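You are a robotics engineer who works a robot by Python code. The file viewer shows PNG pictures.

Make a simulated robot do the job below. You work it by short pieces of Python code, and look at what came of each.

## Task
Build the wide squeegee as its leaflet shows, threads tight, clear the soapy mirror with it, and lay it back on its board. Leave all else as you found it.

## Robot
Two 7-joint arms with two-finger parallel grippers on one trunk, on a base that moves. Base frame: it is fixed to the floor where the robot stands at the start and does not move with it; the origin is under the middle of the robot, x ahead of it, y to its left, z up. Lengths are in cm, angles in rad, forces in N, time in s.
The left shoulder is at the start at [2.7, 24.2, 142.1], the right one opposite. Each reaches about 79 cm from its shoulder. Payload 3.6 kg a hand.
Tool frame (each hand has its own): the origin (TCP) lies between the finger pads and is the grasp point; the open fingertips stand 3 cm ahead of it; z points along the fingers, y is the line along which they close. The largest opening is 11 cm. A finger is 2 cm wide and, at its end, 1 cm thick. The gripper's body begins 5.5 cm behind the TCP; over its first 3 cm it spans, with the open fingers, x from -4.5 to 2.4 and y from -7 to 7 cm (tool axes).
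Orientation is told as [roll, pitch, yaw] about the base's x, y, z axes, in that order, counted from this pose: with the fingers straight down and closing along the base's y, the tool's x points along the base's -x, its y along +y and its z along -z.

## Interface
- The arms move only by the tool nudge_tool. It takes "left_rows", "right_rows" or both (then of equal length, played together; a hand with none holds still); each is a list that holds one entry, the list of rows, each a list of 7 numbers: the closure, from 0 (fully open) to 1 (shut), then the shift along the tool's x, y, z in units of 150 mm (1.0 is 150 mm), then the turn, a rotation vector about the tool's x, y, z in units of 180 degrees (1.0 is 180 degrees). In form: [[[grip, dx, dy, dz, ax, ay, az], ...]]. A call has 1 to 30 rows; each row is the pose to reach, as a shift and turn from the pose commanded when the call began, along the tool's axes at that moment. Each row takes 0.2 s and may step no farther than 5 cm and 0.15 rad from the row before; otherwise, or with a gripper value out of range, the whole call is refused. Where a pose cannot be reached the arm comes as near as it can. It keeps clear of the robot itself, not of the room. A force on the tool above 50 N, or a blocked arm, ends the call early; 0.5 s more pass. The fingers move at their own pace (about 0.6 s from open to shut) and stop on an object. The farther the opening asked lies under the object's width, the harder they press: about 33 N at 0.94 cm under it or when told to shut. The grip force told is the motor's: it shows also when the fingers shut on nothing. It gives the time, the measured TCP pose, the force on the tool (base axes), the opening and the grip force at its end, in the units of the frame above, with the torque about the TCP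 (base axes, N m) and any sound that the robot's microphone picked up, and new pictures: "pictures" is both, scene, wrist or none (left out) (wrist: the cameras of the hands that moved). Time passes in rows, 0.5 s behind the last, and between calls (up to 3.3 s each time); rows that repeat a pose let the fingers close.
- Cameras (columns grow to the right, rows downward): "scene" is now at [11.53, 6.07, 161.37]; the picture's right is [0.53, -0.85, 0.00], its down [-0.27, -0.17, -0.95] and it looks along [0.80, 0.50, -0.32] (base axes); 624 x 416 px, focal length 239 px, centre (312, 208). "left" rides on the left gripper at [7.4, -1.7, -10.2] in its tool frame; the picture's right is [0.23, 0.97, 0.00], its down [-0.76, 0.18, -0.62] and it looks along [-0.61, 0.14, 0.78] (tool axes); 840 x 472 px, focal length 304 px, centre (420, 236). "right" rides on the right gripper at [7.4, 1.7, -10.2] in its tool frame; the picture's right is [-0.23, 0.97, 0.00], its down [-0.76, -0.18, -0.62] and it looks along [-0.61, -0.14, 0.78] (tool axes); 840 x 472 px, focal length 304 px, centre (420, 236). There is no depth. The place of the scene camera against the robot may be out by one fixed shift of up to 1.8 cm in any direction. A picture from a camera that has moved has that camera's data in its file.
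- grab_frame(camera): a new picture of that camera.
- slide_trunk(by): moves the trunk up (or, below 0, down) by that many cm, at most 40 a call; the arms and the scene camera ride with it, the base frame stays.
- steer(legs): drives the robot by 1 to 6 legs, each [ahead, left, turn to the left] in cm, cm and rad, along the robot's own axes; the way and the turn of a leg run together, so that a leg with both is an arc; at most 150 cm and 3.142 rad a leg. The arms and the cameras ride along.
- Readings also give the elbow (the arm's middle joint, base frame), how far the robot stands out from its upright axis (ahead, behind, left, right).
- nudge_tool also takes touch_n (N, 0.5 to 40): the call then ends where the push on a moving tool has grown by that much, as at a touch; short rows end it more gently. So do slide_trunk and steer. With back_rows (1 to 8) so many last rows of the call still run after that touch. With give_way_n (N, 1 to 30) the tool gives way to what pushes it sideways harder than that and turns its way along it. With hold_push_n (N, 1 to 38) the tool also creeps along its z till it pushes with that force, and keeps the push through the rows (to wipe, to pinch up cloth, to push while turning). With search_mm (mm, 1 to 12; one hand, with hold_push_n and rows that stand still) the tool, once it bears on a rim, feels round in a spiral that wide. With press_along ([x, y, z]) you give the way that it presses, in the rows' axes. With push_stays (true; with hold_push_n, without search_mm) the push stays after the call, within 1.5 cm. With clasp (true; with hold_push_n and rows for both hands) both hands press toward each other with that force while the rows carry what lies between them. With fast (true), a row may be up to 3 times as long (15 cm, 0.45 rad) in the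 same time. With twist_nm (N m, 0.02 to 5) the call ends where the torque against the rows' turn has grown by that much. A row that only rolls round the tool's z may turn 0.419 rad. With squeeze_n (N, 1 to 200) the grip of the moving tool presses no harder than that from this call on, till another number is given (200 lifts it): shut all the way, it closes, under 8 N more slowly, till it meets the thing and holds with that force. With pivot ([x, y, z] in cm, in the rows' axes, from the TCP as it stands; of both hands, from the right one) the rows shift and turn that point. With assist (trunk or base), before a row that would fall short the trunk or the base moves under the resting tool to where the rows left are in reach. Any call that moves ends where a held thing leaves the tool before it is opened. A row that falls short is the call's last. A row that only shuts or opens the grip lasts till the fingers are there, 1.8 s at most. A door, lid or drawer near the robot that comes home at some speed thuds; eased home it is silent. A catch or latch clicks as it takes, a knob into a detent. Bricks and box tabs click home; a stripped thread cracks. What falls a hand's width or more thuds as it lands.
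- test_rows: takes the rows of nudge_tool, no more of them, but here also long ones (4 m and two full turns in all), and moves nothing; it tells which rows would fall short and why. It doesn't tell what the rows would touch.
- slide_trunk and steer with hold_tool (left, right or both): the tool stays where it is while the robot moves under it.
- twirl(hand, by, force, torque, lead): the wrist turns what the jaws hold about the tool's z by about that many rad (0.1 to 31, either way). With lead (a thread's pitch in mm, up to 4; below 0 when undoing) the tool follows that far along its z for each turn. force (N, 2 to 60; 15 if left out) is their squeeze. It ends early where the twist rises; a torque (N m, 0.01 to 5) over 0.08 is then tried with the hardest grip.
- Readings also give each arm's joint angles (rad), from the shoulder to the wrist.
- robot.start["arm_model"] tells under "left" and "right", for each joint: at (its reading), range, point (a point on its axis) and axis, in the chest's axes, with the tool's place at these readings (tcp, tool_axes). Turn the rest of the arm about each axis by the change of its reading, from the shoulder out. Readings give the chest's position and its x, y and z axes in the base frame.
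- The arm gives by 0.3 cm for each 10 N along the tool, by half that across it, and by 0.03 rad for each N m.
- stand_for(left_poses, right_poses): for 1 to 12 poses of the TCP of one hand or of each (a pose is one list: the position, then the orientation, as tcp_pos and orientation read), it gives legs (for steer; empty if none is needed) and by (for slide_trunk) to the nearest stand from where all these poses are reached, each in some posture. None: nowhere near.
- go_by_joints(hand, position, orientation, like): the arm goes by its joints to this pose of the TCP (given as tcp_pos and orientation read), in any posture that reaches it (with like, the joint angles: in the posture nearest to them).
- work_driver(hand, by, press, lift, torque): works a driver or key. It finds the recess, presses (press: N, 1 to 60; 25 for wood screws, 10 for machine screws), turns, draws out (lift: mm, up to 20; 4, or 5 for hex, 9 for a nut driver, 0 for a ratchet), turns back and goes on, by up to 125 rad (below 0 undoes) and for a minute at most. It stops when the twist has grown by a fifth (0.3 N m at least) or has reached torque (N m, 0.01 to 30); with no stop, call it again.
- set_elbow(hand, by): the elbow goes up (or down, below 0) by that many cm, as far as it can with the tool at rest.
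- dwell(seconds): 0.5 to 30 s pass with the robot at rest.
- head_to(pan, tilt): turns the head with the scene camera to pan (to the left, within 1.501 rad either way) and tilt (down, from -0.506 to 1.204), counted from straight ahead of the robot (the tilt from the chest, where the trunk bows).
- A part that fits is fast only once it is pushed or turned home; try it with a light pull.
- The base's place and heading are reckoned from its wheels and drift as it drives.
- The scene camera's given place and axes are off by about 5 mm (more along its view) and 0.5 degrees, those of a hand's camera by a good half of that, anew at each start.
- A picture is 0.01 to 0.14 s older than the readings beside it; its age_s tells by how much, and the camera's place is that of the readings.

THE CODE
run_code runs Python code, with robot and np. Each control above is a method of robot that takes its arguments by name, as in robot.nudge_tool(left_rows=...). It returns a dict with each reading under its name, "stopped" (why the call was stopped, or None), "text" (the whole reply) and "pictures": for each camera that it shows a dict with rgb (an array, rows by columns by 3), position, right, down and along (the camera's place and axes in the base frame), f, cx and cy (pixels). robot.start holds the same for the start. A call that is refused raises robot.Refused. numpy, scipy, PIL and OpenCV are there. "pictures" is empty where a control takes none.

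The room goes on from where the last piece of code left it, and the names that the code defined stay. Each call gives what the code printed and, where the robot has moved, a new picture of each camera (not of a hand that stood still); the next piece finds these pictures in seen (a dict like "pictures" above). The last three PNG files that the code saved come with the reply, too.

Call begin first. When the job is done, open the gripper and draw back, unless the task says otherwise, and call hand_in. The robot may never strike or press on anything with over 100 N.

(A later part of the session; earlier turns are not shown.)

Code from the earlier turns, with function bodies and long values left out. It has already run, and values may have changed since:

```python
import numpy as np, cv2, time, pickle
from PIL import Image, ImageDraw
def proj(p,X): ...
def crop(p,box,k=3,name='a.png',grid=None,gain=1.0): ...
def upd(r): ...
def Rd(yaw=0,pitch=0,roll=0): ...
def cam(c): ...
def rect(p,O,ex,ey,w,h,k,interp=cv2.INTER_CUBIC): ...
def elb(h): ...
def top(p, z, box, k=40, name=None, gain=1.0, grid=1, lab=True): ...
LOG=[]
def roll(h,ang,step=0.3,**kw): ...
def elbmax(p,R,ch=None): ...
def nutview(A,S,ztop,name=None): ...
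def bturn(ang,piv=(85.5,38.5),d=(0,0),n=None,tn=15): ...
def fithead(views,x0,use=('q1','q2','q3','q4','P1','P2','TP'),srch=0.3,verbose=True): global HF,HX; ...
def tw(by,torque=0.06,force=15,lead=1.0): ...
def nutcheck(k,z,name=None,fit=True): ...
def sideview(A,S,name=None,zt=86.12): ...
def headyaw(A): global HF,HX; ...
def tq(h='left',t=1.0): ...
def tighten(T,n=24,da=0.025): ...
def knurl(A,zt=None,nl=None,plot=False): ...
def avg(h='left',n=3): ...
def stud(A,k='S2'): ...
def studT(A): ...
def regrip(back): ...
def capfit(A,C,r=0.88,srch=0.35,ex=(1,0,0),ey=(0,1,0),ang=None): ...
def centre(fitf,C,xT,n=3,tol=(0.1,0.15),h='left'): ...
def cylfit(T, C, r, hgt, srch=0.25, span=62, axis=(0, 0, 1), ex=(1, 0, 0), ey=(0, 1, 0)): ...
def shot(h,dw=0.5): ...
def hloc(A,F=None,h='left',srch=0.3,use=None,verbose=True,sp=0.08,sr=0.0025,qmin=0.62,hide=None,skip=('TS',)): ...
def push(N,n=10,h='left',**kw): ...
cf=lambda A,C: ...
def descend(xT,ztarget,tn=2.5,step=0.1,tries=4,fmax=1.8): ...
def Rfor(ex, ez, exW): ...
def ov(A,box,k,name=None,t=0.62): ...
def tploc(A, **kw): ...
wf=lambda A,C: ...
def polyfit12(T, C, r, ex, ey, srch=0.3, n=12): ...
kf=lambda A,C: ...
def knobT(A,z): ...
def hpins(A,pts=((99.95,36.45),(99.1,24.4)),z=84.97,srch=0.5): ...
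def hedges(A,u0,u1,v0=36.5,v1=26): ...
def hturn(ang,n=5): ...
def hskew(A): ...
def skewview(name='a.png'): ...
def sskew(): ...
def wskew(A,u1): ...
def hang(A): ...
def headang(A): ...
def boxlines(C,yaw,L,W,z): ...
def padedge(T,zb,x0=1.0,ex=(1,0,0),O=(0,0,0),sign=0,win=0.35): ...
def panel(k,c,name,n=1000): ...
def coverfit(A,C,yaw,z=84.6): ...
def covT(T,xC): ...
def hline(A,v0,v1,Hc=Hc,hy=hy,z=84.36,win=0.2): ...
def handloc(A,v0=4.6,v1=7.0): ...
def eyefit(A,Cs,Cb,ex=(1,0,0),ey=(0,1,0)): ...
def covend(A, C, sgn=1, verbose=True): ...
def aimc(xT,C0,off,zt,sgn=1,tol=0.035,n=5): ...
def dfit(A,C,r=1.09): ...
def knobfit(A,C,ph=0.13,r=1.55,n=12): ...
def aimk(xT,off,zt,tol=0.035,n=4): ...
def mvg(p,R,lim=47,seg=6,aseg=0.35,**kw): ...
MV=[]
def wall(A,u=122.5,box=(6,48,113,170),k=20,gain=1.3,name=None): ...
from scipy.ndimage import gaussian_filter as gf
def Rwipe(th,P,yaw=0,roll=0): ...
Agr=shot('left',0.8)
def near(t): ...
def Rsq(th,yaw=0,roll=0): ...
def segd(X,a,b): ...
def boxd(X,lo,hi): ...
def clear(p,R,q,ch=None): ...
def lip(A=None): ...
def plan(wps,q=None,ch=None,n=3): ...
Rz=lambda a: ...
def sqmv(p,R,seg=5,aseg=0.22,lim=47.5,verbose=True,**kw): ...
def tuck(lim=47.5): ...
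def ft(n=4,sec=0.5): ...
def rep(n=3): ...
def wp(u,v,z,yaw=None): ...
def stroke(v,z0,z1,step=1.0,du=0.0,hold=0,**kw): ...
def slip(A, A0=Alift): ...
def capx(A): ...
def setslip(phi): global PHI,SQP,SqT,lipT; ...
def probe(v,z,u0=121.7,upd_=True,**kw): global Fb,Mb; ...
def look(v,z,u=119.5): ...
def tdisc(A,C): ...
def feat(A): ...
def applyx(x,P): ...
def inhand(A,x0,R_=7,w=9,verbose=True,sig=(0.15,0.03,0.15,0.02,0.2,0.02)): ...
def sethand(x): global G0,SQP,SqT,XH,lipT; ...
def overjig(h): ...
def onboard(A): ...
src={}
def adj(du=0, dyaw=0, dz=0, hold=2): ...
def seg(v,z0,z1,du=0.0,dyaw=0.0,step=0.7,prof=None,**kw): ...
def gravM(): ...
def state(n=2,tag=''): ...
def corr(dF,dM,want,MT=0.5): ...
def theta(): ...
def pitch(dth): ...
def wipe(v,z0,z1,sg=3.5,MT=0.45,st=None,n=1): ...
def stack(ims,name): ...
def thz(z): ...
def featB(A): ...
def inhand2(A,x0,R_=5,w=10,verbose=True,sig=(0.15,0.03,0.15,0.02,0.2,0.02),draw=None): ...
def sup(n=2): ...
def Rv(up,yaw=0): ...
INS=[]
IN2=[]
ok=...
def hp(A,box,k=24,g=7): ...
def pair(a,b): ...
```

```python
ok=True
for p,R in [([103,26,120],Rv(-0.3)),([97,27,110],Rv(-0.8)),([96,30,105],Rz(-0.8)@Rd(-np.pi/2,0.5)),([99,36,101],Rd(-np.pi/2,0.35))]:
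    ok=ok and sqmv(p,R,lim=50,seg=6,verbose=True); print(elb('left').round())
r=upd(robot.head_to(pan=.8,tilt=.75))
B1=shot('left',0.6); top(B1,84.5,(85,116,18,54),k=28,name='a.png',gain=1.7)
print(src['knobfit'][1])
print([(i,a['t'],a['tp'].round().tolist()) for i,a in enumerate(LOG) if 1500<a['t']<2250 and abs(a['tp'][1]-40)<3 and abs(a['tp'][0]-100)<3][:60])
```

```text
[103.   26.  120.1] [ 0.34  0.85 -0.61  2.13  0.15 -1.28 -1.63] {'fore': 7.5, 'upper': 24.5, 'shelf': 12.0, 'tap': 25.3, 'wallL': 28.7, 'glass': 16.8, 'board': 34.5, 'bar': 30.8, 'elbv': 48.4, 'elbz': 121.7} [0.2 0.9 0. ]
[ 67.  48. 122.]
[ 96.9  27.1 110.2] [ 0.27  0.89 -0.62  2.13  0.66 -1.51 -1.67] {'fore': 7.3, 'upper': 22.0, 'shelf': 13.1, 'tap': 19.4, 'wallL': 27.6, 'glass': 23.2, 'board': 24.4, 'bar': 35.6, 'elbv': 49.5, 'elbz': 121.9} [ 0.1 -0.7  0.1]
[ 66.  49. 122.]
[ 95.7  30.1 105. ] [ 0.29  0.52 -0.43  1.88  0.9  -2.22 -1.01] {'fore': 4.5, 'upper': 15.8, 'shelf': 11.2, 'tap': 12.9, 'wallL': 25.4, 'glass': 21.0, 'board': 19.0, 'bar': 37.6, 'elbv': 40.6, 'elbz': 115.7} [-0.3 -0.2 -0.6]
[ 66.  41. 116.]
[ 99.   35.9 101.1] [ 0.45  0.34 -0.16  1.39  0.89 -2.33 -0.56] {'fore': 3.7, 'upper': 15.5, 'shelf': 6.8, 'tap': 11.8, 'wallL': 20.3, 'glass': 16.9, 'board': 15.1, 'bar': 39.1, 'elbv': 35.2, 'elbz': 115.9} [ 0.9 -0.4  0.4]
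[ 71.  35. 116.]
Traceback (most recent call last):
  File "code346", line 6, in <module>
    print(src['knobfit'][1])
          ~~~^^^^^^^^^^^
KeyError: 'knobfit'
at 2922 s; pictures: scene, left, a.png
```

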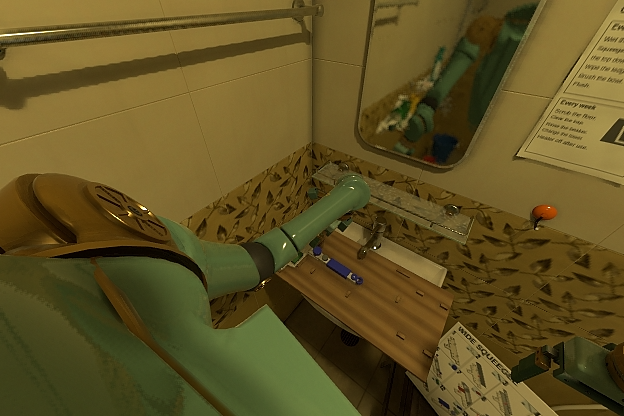

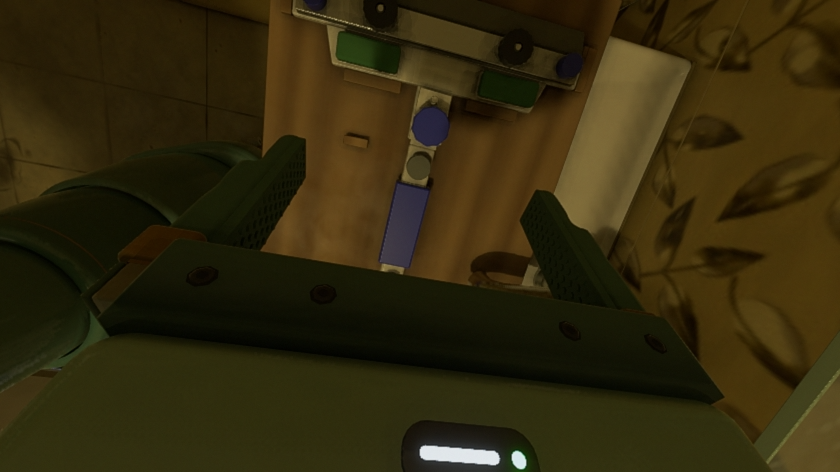

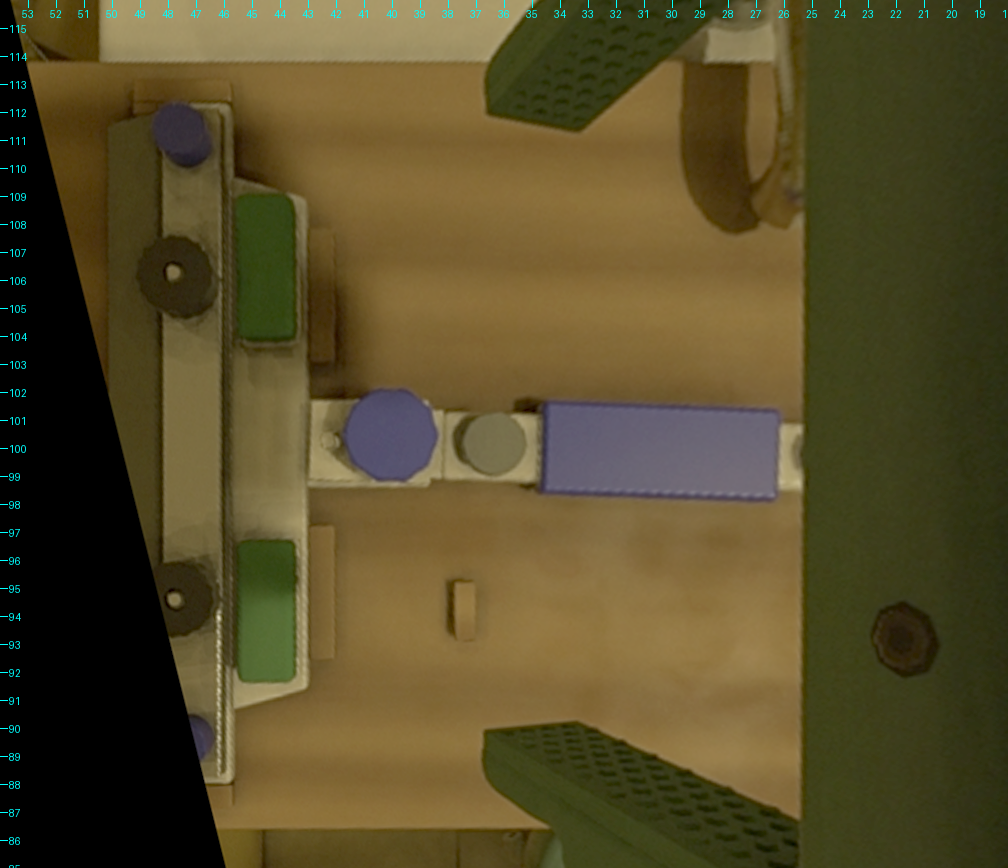

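```python
print(Agr['t'], 'knobfit' in globals())
cand=[i for i,a in enumerate(LOG) if a['h']=='left' and 1100<a['t']<2260]
for i in cand:
    a=LOG[i]; uv=proj(a,np.array([[100.3,40,86.4],[94.3,47.7,85.5],[106.2,47.7,85.5]])); d=np.linalg.norm(a['position']-[100.3,44,86])
    vis=((uv[:,0]>40)&(uv[:,0]<800)&(uv[:,1]>20)&(uv[:,1]<230)); 
    if vis.all() and d<26: print(i,a['t'],a['position'].round(),a['w'],end=' | ')
```

```text
2150.6 True
353 1874.3 [104.  51. 101.] 4.95 | 354 1875.6 [104.  51. 100.] 4.95 | 355 1876.8 [104.  51. 100.] 4.95 |
at 2922 s; pictures: none, as the robot has not moved
```

```python
def tv(a,c,z,r=2.4,k=60): return top(a,z,(c[0]-r,c[0]+r,c[1]-r,c[1]+r),k=k,gain=2.0,grid=0)
def row(ims):
    im=Image.new('RGB',(sum(i.width for i in ims),ims[0].height)); X=0
    for i in ims: im.paste(i,(X,0)); X+=i.width
    return im
late=[a for a in LOG if 2845<a['t']<2856]; print([(a['t'],a['tp'].round()) for a in late])
stack([row([tv(a,(100.3,40),86.4) for a in (LOG[354],Agr,LOG[473],late[0])]),row([tv(a,(94.35,47.6),85.5) for a in (LOG[353],LOG[355],late[1],B1)]),row([tv(a,(106.2,47.6),85.5) for a in (LOG[353],LOG[355],late[1],B1)])],'a.png')
```

```text
[(2848.0, array([100.,  36.,  86.])), (2853.0, array([100.,  38.,  99.]))]
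at 2922 s; pictures: a.png
```

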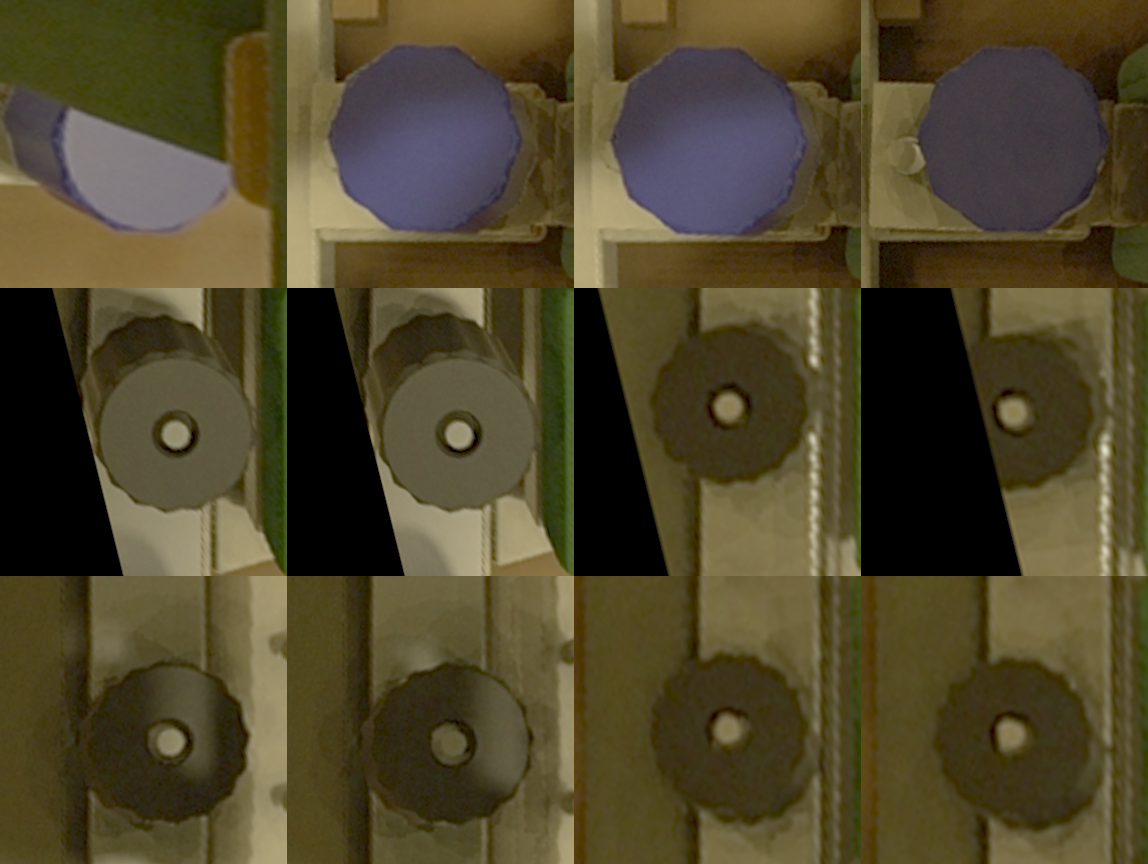

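```python
def kph(a):
    k=60; im=rect(a,(100.3+2.4,40+2.4,86.4),(0,-1,0),(-1,0,0),4.8,4.8,k).astype(float)+3
    b=gf(im[...,2]/im.sum(-1),2); t=(np.percentile(b,90)+np.percentile(b,20))/2
    from scipy.ndimage import label,map_coordinates as mc,binary_fill_holes as bf
    l,n=label(b>t); m=bf(l==l[144,144]); cy,cx=np.argwhere(m).mean(0)
    an=np.radians(np.arange(0,360,1.)); rr=np.arange(60,125,0.25)
    V=mc(gf(m.astype(float),1),[cy-np.outer(np.sin(an),rr),cx+np.outer(np.cos(an),rr)],order=1); R_=60+0.25*V.sum(1)
    s=(an<np.radians(200))&(an>np.radians(20))
    out=[]
    for N in(10,12,14):
        X=np.c_[[np.ones_like(an)]+[f(j*an) for j in(1,2,N) for f in(np.cos,np.sin)]].T; c=np.linalg.lstsq(X[s],R_[s],rcond=None)[0]
        out.append((N,round(np.hypot(*c[-2:]),2),round(np.degrees(np.arctan2(c[-1],c[-2]))/N,1)))
    return out
for a in (Agr,LOG[441],LOG[465],LOG[472],LOG[473],late[0],late[1]): print(a['t'],kph(a))
R_=cam('right'); crop(R_,(250,55,500,220),5,name='a.png',gain=1.3)
im=Image.open('a.png').rotate(180); im.save('a.png')
```

```text
2150.6 [(10, np.float64(1.94), np.float64(-0.8)), (12, np.float64(0.47), np.float64(13.7)), (14, np.float64(0.09), np.float64(-9.3))]
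2370.9 [(10, np.float64(2.2), np.float64(-1.0)), (12, np.float64(0.33), np.float64(14.7)), (14, np.float64(0.38), np.float64(-10.0))]
2516.6 [(10, np.float64(2.09), np.float64(0.1)), (12, np.float64(0.45), np.float64(-13.1)), (14, np.float64(0.1), np.float64(8.4))]
2540.3 [(10, np.float64(1.99), np.float64(-0.0)), (12, np.float64(0.44), np.float64(-13.8)), (14, np.float64(0.11), np.float64(2.1))]
2545.5 [(10, np.float64(2.04), np.float64(-0.2)), (12, np.float64(0.47), np.float64(-12.4)), (14, np.float64(0.02), np.float64(10.9))]
2848.0 [(10, np.float64(2.49), np.float64(-1.1)), (12, np.float64(0.16), np.float64(-14.6)), (14, np.float64(0.12), np.float64(-12.4))]
2853.0 [(10, np.float64(1.95), np.float64(-0.5)), (12, np.float64(0.23), np.float64(6.8)), (14, np.float64(0.08), np.float64(7.3))]
at 2922 s; pictures: a.png
```

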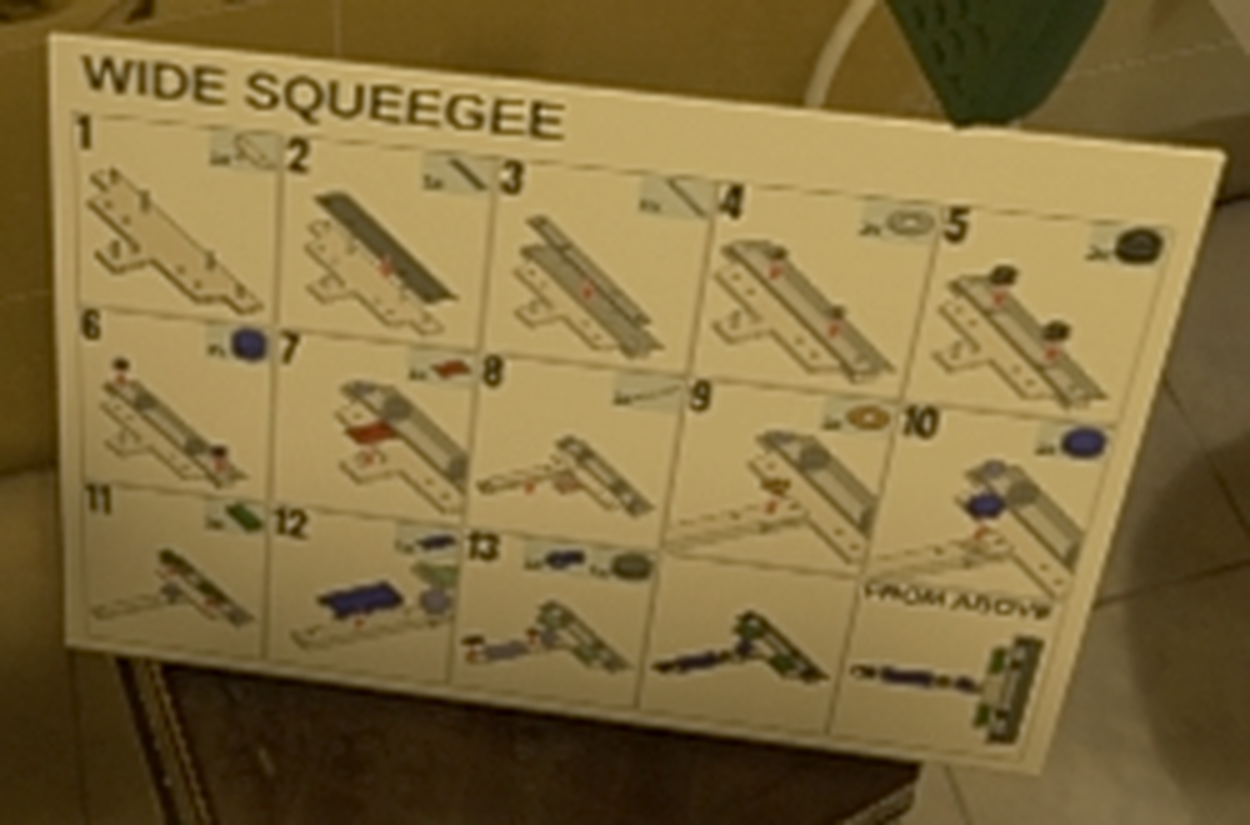

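```python
W_=[([95,27,106],Rz(-0.9)@Rd(-np.pi/2,0.5)),([90,18,110],Rv(-0.9))]
plan(W_,n=2)
ok=True
for p,R in W_:
    ok=ok and sqmv(p,R,lim=50,seg=6,verbose=True); print(elb('left').round())
B2=shot('left',0.6); crop(B2,(0,0,840,300),1.6,name='a.png',gain=1.6)
Image.fromarray(robot.start['pictures']['scene']['rgb']).resize((936,624),Image.LANCZOS).save('b.png')
print(robot.start['pictures']['scene']['position'],robot.start['pictures']['scene']['along'])
```

```text
[ 97.  31. 104.] 0.0 [ 0.3  0.4 -0.3  1.7  0.9 -2.3 -0.8] {'fore': 4.1, 'upper': 15.6, 'shelf': 9.7, 'tap': 10.9, 'wallL': 24.5, 'glass': 19.1, 'board': 17.4, 'bar': 38.2, 'elbv': 36.8, 'elbz': 114.7}
[ 95.  27. 106.] 0.0 [ 0.3  0.5 -0.5  1.9  0.9 -2.3 -1. ] {'fore': 4.0, 'upper': 15.3, 'shelf': 12.0, 'tap': 14.6, 'wallL': 28.2, 'glass': 22.1, 'board': 20.0, 'bar': 38.5, 'elbv': 39.3, 'elbz': 115.1}
[ 92.  22. 108.] 0.0 [ 0.3  0.6 -0.6  2.1  0.8 -2.1 -1.2] {'fore': 4.6, 'upper': 16.0, 'shelf': 15.8, 'tap': 20.7, 'wallL': 32.3, 'glass': 25.9, 'board': 22.0, 'bar': 40.0, 'elbv': 41.5, 'elbz': 115.8}
[ 90.  18. 110.] 0.0 [ 0.3  0.6 -0.8  2.3  0.7 -2.  -1.4] {'fore': 5.3, 'upper': 17.2, 'shelf': 20.2, 'tap': 23.6, 'wallL': 36.7, 'glass': 30.3, 'board': 24.1, 'bar': 42.3, 'elbv': 43.1, 'elbz': 116.9}
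[ 94.9  27.1 106. ] [ 0.3   0.49 -0.47  1.94  0.91 -2.29 -1.02] {'fore': 4.1, 'upper': 15.3, 'shelf': 12.1, 'tap': 14.6, 'wallL': 28.1, 'glass': 22.1, 'board': 19.9, 'bar': 38.5, 'elbv': 39.5, 'elbz': 115.1} [1.4 0.1 0. ]
[ 67.  39. 115.]
[ 90.   17.9 110.1] [ 0.31  0.65 -0.77  2.28  0.75 -1.99 -1.4 ] {'fore': 5.4, 'upper': 17.3, 'shelf': 20.1, 'tap': 23.6, 'wallL': 36.7, 'glass': 30.3, 'board': 24.2, 'bar': 42.2, 'elbv': 43.3, 'elbz': 117.1} [0.6 0.1 0. ]
[ 67.  43. 117.]
[ 11.53   6.07 161.37] [ 0.802  0.502 -0.324]
at 2933 s; pictures: scene, left, a.png, b.png
```

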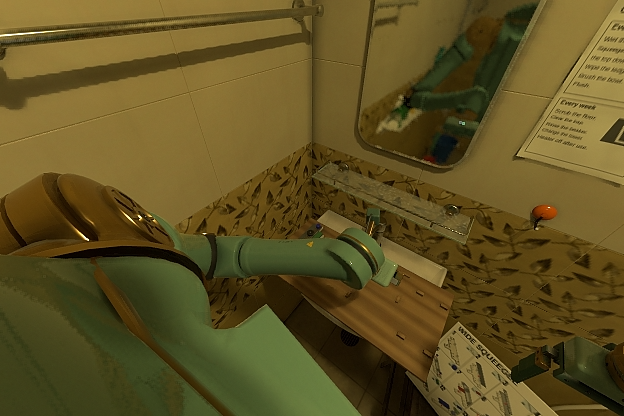

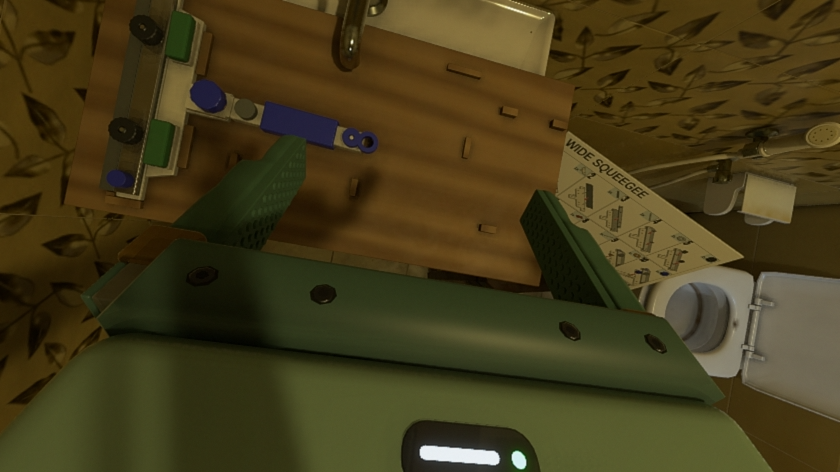

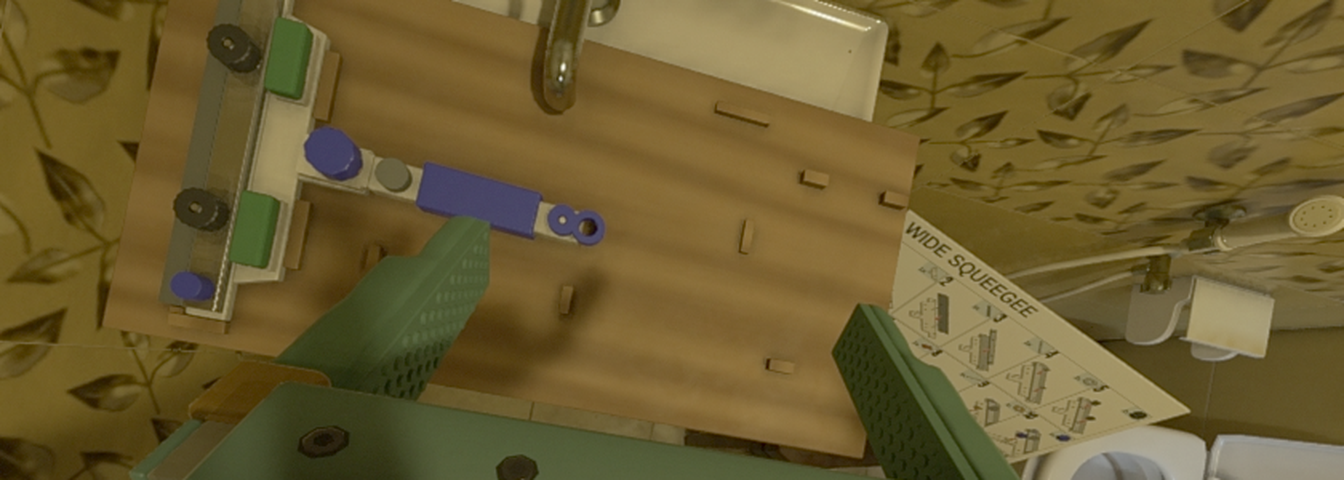

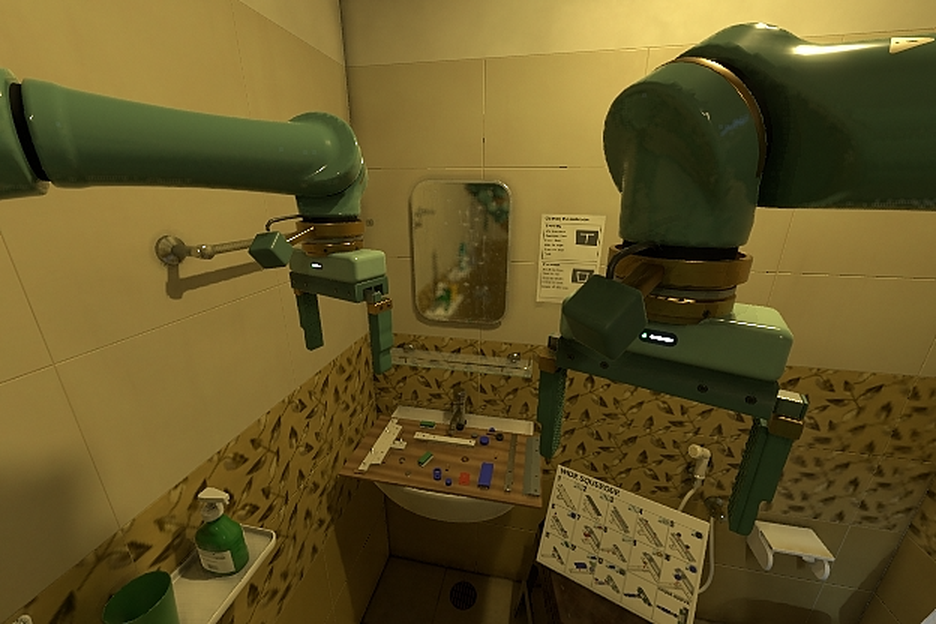

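Request:
hand_in()

```text
Handed in.
```

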